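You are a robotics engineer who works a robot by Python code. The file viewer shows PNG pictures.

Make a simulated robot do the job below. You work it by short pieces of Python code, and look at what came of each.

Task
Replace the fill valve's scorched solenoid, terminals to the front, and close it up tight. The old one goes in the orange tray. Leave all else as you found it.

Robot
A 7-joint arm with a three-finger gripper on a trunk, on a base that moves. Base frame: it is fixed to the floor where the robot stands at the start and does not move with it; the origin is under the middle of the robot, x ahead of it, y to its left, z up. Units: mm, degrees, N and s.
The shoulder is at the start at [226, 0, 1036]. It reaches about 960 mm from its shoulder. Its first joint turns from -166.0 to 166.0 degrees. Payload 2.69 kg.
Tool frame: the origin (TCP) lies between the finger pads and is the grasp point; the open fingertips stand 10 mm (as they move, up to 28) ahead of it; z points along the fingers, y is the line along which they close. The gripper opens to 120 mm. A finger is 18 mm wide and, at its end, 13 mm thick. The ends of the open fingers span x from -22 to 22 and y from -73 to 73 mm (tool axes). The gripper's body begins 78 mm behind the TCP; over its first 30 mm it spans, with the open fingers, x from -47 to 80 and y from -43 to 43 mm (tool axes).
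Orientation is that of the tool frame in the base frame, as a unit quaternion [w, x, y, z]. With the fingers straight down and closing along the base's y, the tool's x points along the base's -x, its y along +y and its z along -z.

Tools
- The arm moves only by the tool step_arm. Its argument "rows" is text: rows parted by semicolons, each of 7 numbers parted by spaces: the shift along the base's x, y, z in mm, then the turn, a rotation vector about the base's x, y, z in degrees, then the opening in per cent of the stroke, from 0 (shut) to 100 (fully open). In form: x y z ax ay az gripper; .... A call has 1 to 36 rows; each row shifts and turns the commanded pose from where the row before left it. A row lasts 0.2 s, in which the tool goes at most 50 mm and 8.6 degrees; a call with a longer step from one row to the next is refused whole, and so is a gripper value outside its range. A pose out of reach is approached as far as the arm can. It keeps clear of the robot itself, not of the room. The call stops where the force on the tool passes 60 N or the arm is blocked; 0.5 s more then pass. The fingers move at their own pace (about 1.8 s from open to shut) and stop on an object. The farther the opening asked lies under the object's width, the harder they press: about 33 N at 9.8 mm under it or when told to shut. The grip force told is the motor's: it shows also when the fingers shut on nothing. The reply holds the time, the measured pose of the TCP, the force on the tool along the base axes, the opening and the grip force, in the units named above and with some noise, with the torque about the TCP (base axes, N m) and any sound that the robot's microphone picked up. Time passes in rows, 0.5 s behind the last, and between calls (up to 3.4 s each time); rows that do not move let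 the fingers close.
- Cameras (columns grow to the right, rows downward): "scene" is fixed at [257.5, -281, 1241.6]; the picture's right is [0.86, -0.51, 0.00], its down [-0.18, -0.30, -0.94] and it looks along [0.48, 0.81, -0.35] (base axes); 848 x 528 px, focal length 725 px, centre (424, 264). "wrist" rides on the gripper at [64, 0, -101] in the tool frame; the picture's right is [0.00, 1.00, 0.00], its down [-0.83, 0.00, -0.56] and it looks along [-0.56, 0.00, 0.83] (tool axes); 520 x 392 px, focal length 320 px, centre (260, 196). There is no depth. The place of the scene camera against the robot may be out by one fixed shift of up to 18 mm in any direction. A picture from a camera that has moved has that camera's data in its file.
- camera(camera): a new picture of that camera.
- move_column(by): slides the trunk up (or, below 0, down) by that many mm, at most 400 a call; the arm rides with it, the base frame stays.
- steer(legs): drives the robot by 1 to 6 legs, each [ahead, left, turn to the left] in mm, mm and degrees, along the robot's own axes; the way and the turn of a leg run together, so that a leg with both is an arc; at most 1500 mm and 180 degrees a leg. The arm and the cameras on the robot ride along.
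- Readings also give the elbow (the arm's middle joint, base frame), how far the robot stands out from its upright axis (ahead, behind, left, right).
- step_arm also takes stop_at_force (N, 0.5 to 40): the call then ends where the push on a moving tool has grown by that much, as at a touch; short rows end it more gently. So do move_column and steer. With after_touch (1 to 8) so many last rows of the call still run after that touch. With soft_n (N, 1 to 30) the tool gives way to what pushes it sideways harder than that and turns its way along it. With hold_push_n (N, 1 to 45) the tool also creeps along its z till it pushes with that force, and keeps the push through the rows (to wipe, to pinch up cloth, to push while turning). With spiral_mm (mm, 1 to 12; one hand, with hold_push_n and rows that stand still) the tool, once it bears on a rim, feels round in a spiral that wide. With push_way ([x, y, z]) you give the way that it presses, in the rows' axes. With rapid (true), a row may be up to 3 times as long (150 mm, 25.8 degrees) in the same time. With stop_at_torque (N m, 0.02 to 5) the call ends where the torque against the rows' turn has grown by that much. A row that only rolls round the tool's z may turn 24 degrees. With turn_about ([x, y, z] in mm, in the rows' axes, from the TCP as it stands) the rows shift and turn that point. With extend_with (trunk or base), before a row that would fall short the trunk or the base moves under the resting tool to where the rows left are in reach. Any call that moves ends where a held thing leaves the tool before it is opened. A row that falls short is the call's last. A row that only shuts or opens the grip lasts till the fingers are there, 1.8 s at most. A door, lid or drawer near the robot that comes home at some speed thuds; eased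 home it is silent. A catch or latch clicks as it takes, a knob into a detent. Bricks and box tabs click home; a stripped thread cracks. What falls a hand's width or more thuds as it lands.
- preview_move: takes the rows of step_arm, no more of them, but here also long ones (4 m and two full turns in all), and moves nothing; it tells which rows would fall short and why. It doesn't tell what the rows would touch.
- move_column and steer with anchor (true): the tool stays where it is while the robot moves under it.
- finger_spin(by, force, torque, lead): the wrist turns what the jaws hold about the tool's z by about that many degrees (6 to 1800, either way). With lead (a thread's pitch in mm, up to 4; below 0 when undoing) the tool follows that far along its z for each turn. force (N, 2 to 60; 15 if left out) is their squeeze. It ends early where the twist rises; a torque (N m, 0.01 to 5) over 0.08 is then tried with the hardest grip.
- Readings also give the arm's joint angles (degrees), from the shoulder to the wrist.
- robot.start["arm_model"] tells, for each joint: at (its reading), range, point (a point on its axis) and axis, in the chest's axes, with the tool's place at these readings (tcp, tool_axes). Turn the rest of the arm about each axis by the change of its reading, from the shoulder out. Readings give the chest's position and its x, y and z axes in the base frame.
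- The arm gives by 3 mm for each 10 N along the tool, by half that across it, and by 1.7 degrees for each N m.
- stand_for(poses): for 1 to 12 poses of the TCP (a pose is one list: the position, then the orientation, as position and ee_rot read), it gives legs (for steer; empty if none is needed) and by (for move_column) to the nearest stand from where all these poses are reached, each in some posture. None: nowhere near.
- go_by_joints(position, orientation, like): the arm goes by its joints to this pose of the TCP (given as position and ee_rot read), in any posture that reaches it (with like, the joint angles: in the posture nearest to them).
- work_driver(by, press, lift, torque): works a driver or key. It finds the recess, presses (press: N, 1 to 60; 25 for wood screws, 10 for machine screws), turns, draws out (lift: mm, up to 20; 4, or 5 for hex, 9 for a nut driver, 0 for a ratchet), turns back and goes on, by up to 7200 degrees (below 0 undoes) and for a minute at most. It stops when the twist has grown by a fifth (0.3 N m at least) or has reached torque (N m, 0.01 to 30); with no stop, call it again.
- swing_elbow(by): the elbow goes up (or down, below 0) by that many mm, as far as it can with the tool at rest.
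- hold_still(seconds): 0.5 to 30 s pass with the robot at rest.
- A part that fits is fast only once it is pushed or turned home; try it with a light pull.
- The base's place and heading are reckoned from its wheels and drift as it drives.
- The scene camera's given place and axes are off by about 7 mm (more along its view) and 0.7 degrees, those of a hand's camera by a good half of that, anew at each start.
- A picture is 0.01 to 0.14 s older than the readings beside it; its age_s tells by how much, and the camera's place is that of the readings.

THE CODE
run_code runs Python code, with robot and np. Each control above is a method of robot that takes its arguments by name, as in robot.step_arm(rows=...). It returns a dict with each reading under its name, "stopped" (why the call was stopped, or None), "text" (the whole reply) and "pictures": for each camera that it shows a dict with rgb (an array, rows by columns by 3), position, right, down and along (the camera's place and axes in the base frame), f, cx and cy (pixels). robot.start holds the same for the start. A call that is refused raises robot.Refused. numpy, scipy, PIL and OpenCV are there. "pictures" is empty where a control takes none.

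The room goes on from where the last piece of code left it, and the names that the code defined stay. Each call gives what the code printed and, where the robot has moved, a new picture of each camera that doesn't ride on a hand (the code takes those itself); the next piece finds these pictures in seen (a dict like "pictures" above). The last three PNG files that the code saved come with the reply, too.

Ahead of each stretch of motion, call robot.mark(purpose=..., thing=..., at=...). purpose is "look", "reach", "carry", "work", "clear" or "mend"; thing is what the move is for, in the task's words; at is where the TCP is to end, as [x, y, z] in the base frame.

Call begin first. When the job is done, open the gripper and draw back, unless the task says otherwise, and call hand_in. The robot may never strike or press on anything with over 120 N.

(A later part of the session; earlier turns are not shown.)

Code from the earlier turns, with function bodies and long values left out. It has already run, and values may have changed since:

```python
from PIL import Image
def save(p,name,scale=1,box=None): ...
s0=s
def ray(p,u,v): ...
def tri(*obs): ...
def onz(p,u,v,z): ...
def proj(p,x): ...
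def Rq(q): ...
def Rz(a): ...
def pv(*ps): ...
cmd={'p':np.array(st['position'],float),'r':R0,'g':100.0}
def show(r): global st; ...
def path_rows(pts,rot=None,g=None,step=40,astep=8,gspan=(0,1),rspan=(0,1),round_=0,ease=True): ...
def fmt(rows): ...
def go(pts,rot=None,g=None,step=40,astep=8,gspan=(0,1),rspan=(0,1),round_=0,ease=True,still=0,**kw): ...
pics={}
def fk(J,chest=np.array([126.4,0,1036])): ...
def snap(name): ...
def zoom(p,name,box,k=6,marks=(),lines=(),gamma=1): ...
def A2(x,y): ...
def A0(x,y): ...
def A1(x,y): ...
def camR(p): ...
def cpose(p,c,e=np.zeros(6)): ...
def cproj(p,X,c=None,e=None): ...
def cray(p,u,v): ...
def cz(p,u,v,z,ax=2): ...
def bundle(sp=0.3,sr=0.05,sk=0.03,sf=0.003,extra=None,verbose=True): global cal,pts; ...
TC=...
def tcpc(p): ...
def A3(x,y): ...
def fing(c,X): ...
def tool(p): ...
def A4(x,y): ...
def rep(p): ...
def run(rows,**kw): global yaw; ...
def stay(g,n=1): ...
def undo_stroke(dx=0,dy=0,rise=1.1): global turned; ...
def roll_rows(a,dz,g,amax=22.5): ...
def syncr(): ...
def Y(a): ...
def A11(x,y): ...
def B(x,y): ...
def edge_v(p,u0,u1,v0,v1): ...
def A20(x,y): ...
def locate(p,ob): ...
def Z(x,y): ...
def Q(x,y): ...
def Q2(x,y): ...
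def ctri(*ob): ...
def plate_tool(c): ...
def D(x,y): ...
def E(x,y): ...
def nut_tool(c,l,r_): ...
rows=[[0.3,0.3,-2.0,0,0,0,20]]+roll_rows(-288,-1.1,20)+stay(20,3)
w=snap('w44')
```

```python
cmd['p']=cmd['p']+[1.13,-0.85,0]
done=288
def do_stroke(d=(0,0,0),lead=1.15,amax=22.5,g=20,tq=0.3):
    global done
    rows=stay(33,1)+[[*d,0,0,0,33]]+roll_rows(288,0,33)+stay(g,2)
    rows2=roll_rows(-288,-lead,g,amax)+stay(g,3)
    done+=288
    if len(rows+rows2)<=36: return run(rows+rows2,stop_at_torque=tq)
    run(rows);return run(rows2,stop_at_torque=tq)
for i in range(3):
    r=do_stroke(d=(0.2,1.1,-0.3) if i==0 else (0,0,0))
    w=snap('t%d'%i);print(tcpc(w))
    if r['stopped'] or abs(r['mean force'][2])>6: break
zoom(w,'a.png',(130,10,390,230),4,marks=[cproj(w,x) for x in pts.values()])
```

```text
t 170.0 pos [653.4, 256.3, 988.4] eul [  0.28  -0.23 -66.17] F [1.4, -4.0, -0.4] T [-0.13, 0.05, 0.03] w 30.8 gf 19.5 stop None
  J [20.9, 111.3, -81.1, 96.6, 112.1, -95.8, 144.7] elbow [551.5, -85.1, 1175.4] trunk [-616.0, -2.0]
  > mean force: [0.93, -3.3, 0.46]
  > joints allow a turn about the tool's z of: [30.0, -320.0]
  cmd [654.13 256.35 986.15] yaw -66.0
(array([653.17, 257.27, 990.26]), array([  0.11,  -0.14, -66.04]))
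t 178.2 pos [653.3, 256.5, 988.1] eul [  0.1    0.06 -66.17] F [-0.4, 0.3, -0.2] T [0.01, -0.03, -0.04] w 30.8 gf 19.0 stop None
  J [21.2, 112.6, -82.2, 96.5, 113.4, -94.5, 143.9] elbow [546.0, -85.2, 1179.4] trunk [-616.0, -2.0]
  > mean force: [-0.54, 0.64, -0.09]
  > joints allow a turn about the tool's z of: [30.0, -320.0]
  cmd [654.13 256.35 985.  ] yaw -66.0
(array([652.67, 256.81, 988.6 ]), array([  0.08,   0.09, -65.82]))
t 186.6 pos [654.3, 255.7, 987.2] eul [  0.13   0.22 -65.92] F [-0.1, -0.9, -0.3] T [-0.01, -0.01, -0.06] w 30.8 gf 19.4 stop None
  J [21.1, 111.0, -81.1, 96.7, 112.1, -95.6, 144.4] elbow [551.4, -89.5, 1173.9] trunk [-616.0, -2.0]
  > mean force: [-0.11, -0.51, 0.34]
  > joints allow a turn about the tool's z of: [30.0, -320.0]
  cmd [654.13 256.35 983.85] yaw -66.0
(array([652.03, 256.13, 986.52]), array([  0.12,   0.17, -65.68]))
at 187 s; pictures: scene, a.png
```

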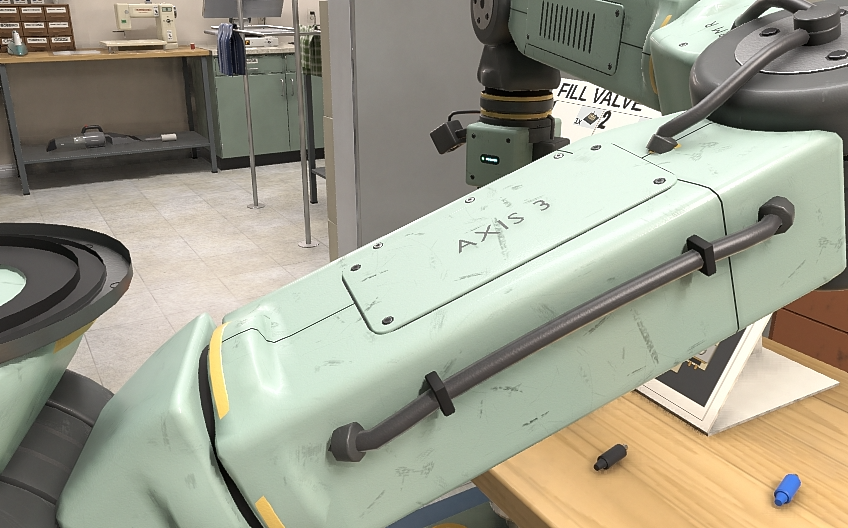

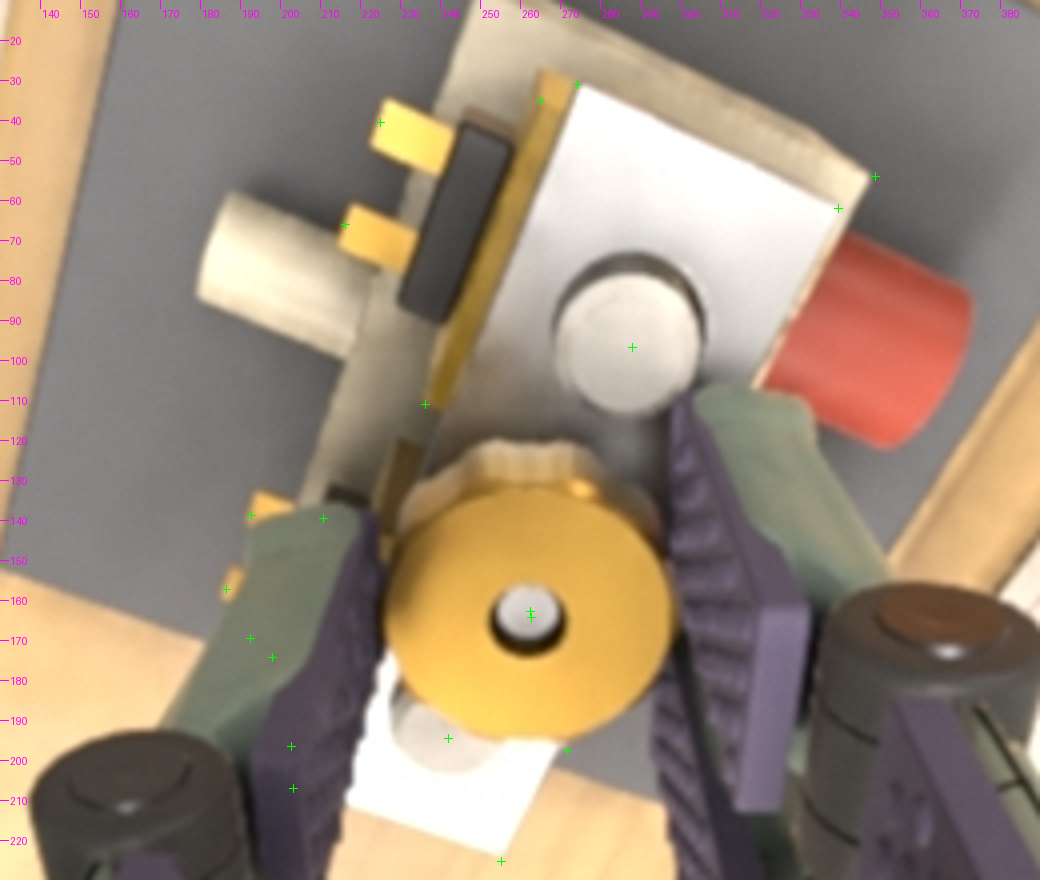

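```python
for i in range(2):
    r=do_stroke(amax=10,g=16,tq=0.3,lead=1.1)
    w=snap('u%d'%i);print(tcpc(w))
    if r['stopped'] or abs(r['mean force'][2])>6 or abs(r['ft_torque'][2])>0.15: break
zoom(w,'a.png',(130,10,390,230),4,marks=[cproj(w,x) for x in pts.values()])
```

```text
t 191.6 pos [653.6, 257.4, 987.3] eul [  -0.03    0.26 -138.16] F [-0.6, 0.9, -0.1] T [0.01, 0.04, -0.01] w 30.8 gf 33.2 stop None
  J [19.3, 103.7, -74.9, 96.8, 105.6, -102.7, -140.9] elbow [566.4, -83.9, 1134.0] trunk [-616.0, -2.0]
  > mean force: [0.08, 0.09, 0.26]
  > joints allow a turn about the tool's z of: [320.0, -30.0]
  cmd [654.13 256.35 983.85] yaw 222.0
t 198.3 pos [655.1, 257.0, 986.7] eul [ -0.1   -0.06 -66.17] F [-1.5, -2.7, 0.2] T [0.01, -0.03, 0.02] w 30.8 gf 33.4 stop None
  J [21.0, 112.0, -82.1, 96.5, 112.9, -94.9, 144.2] elbow [549.1, -85.3, 1179.6] trunk [-616.0, -2.0]
  > mean force: [-1.16, -2.65, -0.09]
  > joints allow a turn about the tool's z of: [30.0, -320.0]
  cmd [654.13 256.35 982.75] yaw -66.0
(array([653.02, 256.98, 986.97]), array([ -0.09,  -0.15, -65.88]))
t 203.3 pos [654.7, 256.5, 987.1] eul [   0.26    0.02 -137.8 ] F [-0.1, -0.9, 0.4] T [-0.04, -0.02, 0.0] w 30.8 gf 32.7 stop None
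  J [19.4, 105.0, -76.2, 96.5, 106.7, -101.7, -141.5] elbow [563.8, -85.4, 1137.8] trunk [-616.0, -2.0]
  > mean force: [0.14, -0.88, -0.1]
  > joints allow a turn about the tool's z of: [320.0, -30.0]
  cmd [654.13 256.35 982.75] yaw 222.0
t 205.5 pos [654.1, 257.4, 986.3] eul [  0.11   0.02 163.2 ] F [0.1, -0.7, -0.1] T [0.04, -0.01, -0.26] w 30.8 gf 32.8 stop stopped in row 7: the torque grew by the amount asked; the commanded pose is now the measured one
  J [20.5, 110.1, -80.5, 96.4, 111.1, -96.7, -84.4] elbow [553.1, -82.5, 1168.0] trunk [-615.0, -2.0]
  > joints allow a turn about the tool's z of: [260.0, -90.0]
  > stopped in row 7: the torque grew by the amount asked; the commanded pose is now the measured one
  cmd [654.1 257.4 986.3] yaw -66.0
(array([653.38, 256.26, 986.99]), array([ -0.01,   0.01, 163.43]))
at 205 s; pictures: scene, a.png
```

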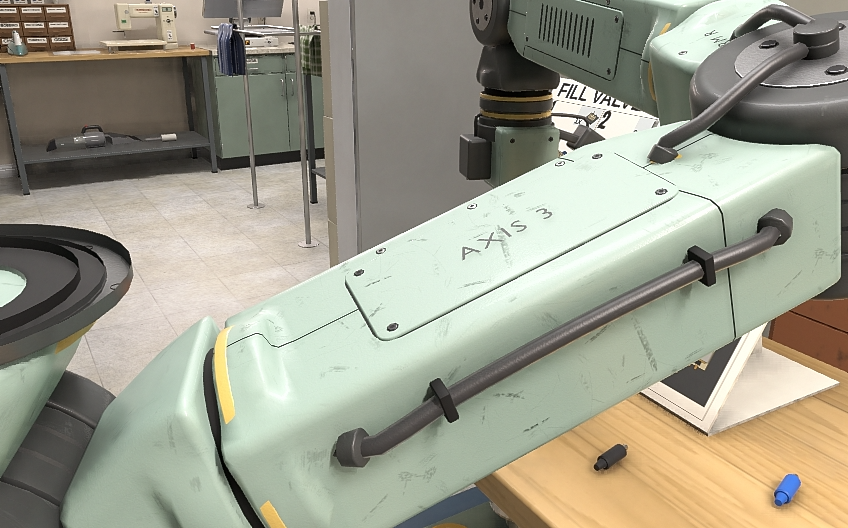

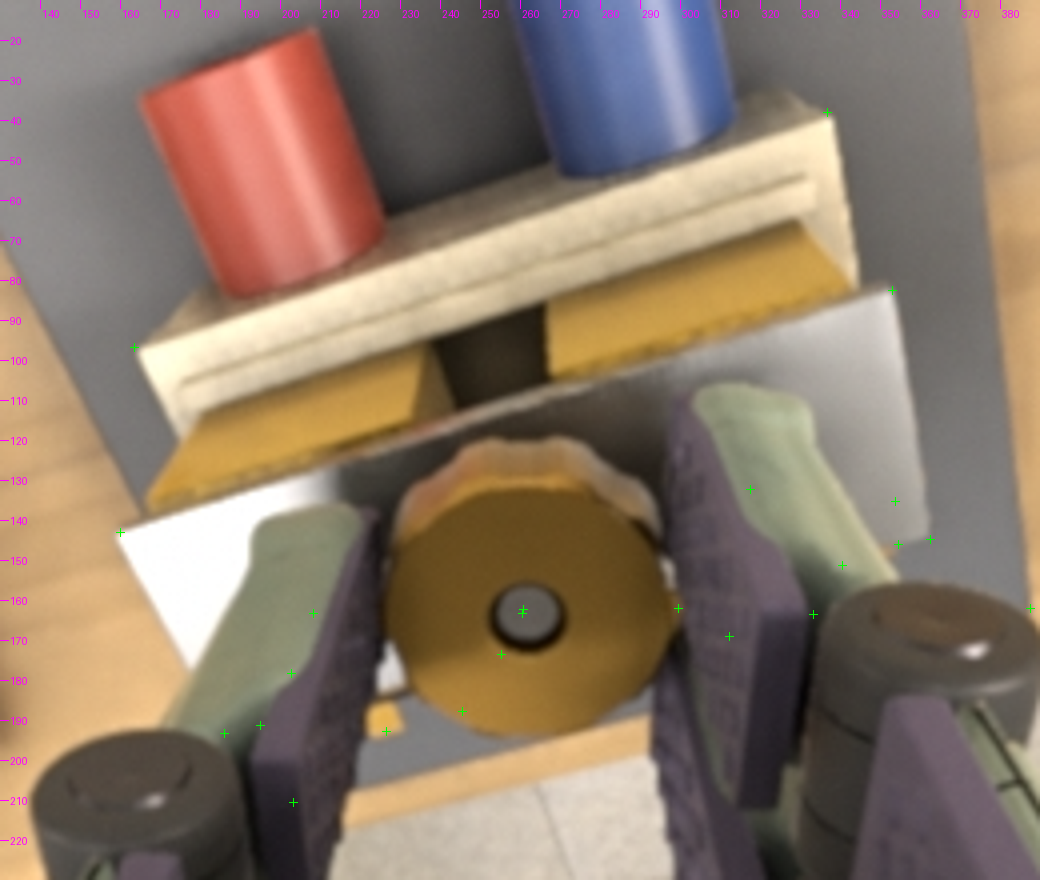

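```python
syncr();yaw=163.2
r=run([[0,0,0,0,0,-0.6,16]]*14+stay(16,2),stop_at_torque=0.8)
w=snap('u3');print(tcpc(w));zoom(w,'a.png',(130,10,390,230),4,marks=[cproj(w,x) for x in pts.values()])
```

```text
t 208.7 pos [654.5, 257.1, 986.6] eul [  0.18   0.27 156.23] F [1.0, -2.4, -4.7] T [0.01, -0.06, 0.25] w 30.8 gf 33.1 stop None
  J [20.7, 111.2, -81.3, 96.4, 111.9, -95.8, -77.8] elbow [550.0, -84.6, 1173.1] trunk [-615.0, -2.0]
  > mean force: [2.02, -1.47, -5.02]
  > joints allow a turn about the tool's z of: [250.0, -100.0]
  cmd [654.1 257.4 986.3] yaw 154.79999999999998
(array([653.45, 256.39, 987.04]), array([  0.06,   0.23, 156.47]))
at 209 s; pictures: scene, a.png
```

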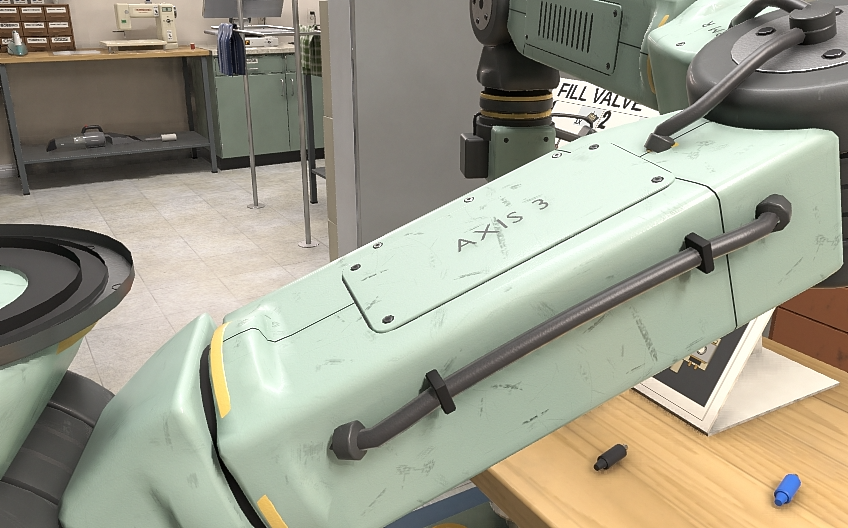

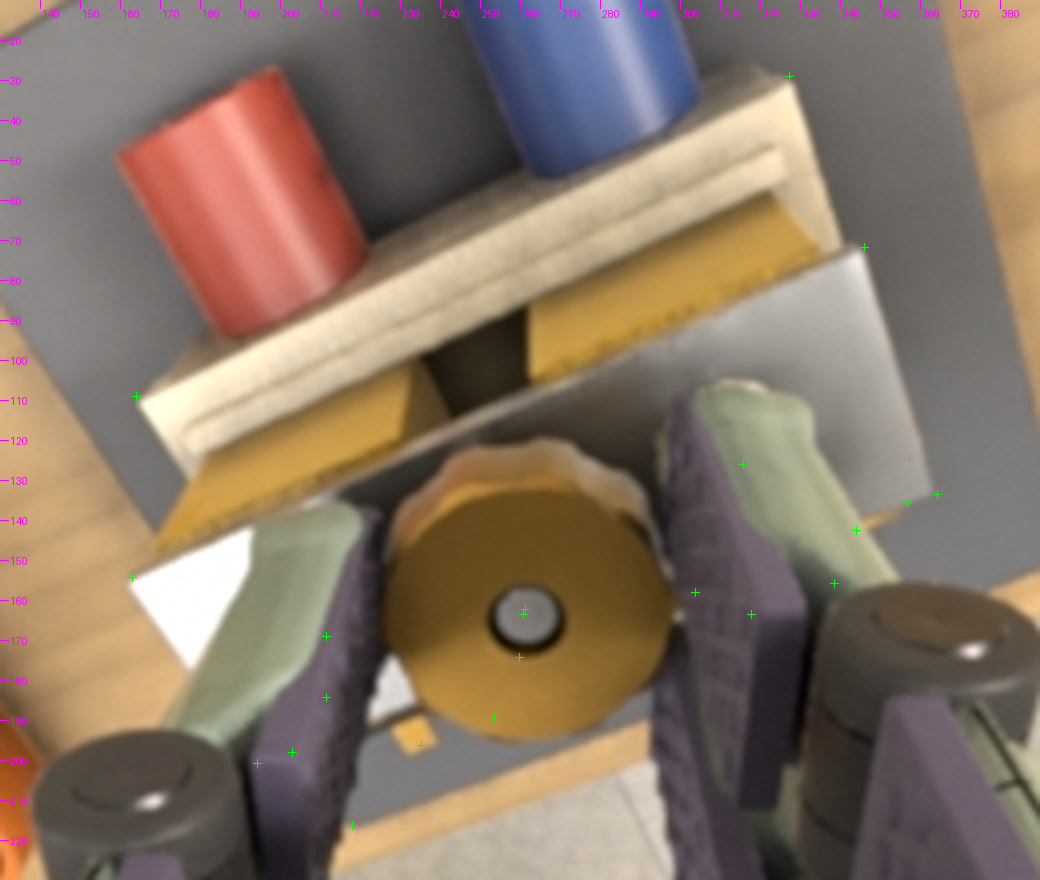

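```python
import cv2
def top_view(p,c,z,half=22,k=14):
    o,Rt=tool(p);Cw=o+Rt@cz(TC,*c,z)
    g=(np.arange(2*half*k)+.5)/k-half;X,Yy=np.meshgrid(g,g)
    P=np.stack([Cw[0]-Yy,Cw[1]-X,np.full_like(X,Cw[2])],-1);uv=cproj(p,P)-0.5
    return cv2.remap(p['rgb'],uv[...,0].astype(np.float32),uv[...,1].astype(np.float32),cv2.INTER_CUBIC)
ims=[top_view(pics['w3'],A3(513,551),15),top_view(pics['u1'],A20(528,616),17.8),top_view(pics['u3'],A20(526,620),17.8)]
Image.fromarray(np.hstack(ims)).save('a.png')
Image.fromarray(np.hstack([cv2.resize(pics[k]['rgb'][112:202,216:308],None,fx=6,fy=6,interpolation=cv2.INTER_CUBIC) for k in('u0','u1','u3')])).save('b.png')
```

```text
at 209 s; pictures: a.png, b.png
```

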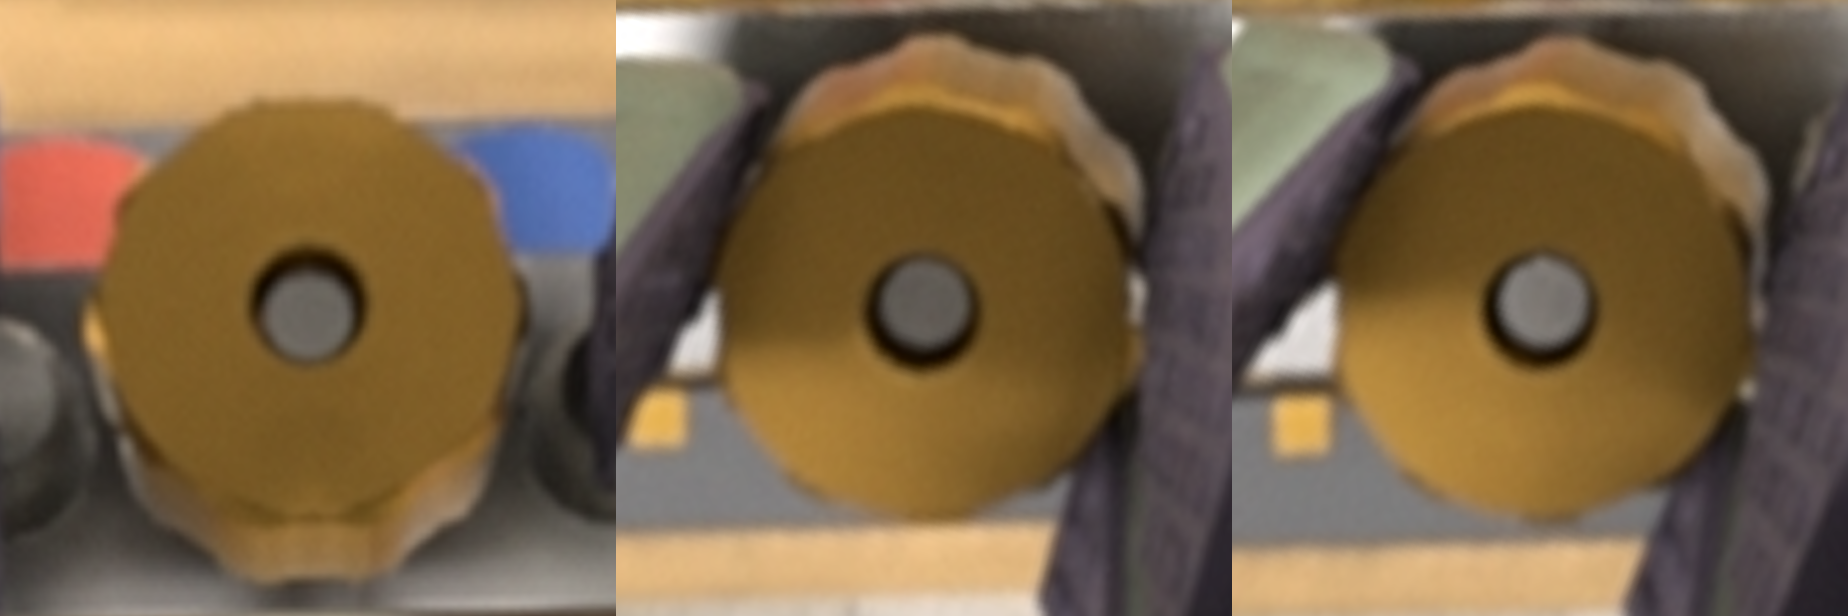

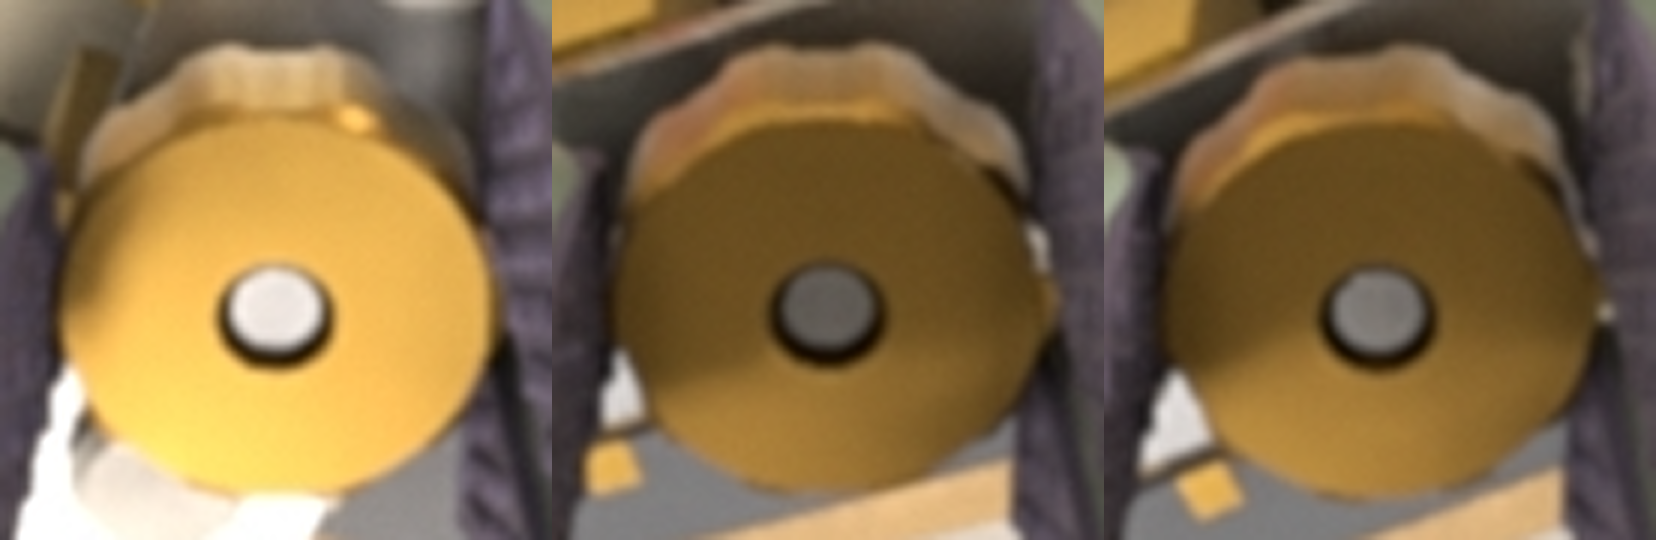

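```python
robot.mark(purpose='clear',thing="fill valve's nut",at=[620,60,1060])
r=run([[0,0,-0.5,0,0,0.6,42]]+stay(42,1))
syncr()
p=cmd['p']
r=go([[p[0],p[1],1060],[620,60,1060]],Y(100),g=80,gspan=(0.15,1),rspan=(0.2,1),round_=40,step=35)
w=snap('end');save(w,'a.png',2)
s=robot.camera(camera='scene')['pictures']['scene']
Image.fromarray(np.hstack([cv2.resize(q['rgb'][255:450,340:625],None,fx=3,fy=3,interpolation=cv2.INTER_CUBIC) for q in(s0,s)])).save('b.png')
zoom(w,'c.png',(130,270,300,392),6,marks=[cproj(w,x) for x in pts.values()])
```

```text
t 209.8 pos [654.0, 257.6, 988.7] eul [  0.06   0.25 156.23] F [0.7, 0.6, 0.5] T [0.0, -0.03, -0.01] w 50.9 gf 0.0 stop None
  J [20.6, 111.2, -81.2, 96.4, 111.9, -95.9, -77.6] elbow [550.0, -84.6, 1173.1] trunk [-615.0, -2.0]
  > joints allow a turn about the tool's z of: [250.0, -90.0]
  cmd [654.1 257.4 985.8] yaw 155.39999999999998
t 212.6 pos [621.7, 60.5, 1064.2] eul [-0.01 -0.16 99.98] F [0.0, -0.3, -0.5] T [-0.01, -0.02, 0.01] w 95.4 gf 0.0 stop None
  J [54.6, 116.1, -66.5, 108.9, 122.9, -101.1, -36.8] elbow [435.0, -238.2, 1207.6] trunk [-615.0, -2.0]
  > joints allow a turn about the tool's z of: [210.0, -140.0]
  cmd [ 620.   60. 1060.]
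at 213 s; pictures: scene, a.png, b.png, c.png
```

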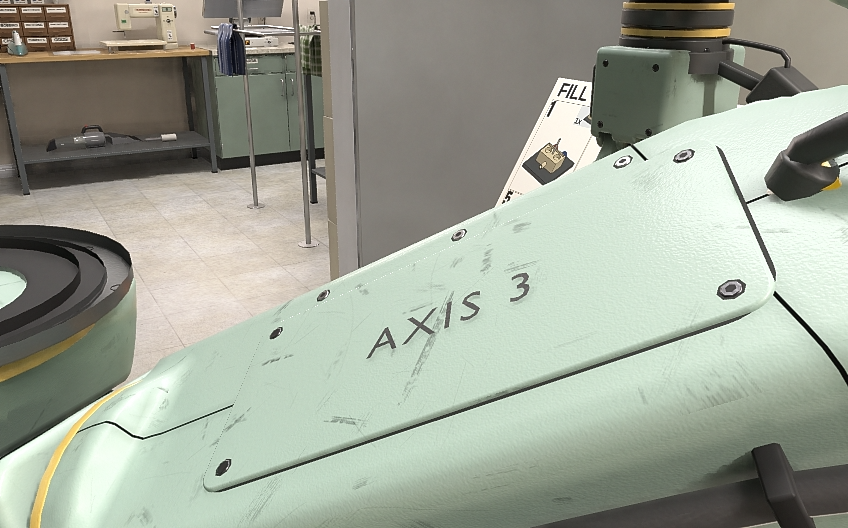

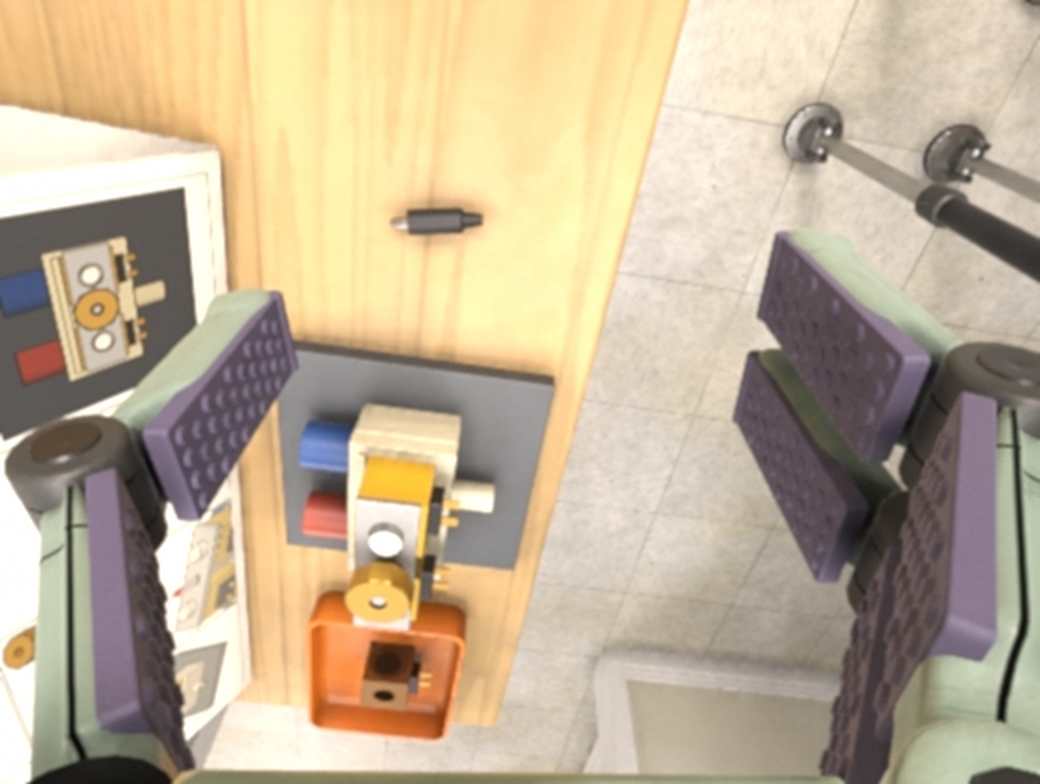

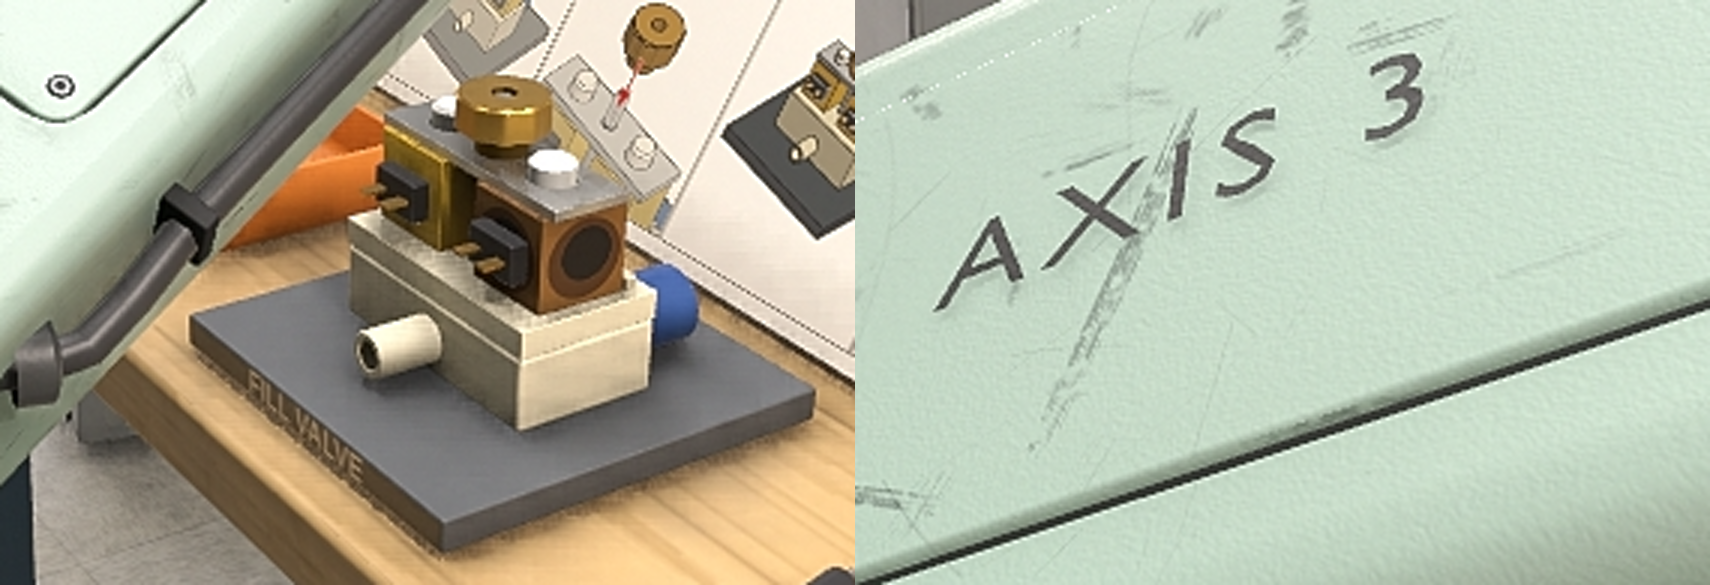

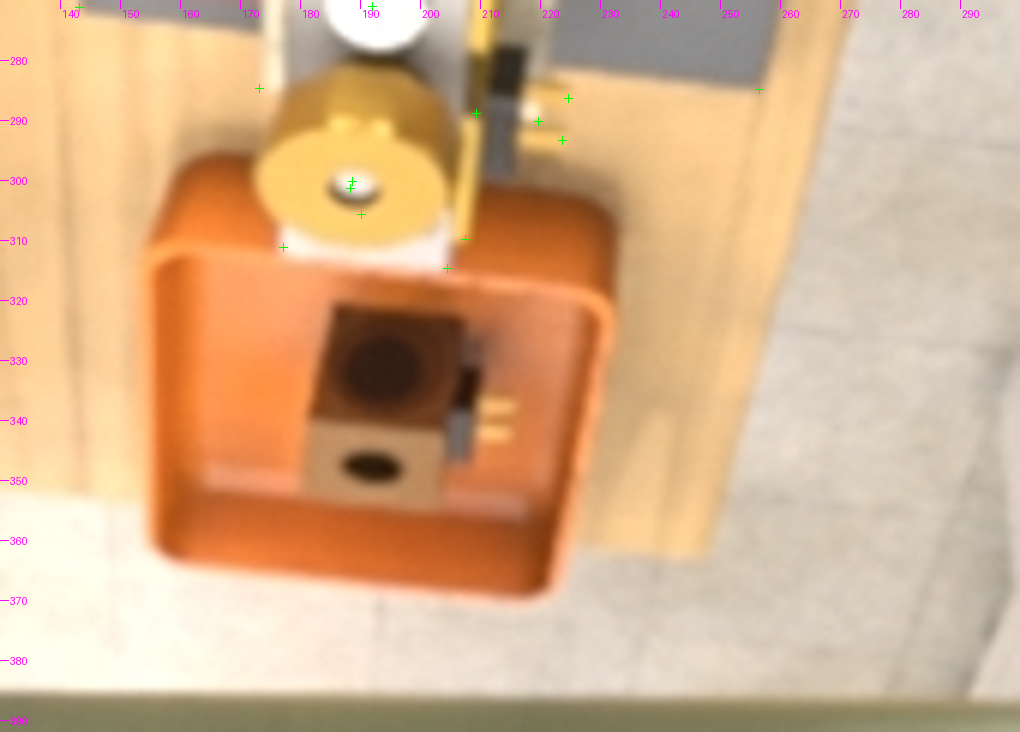

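Request:
hand_in()

```text
Handed in.
```

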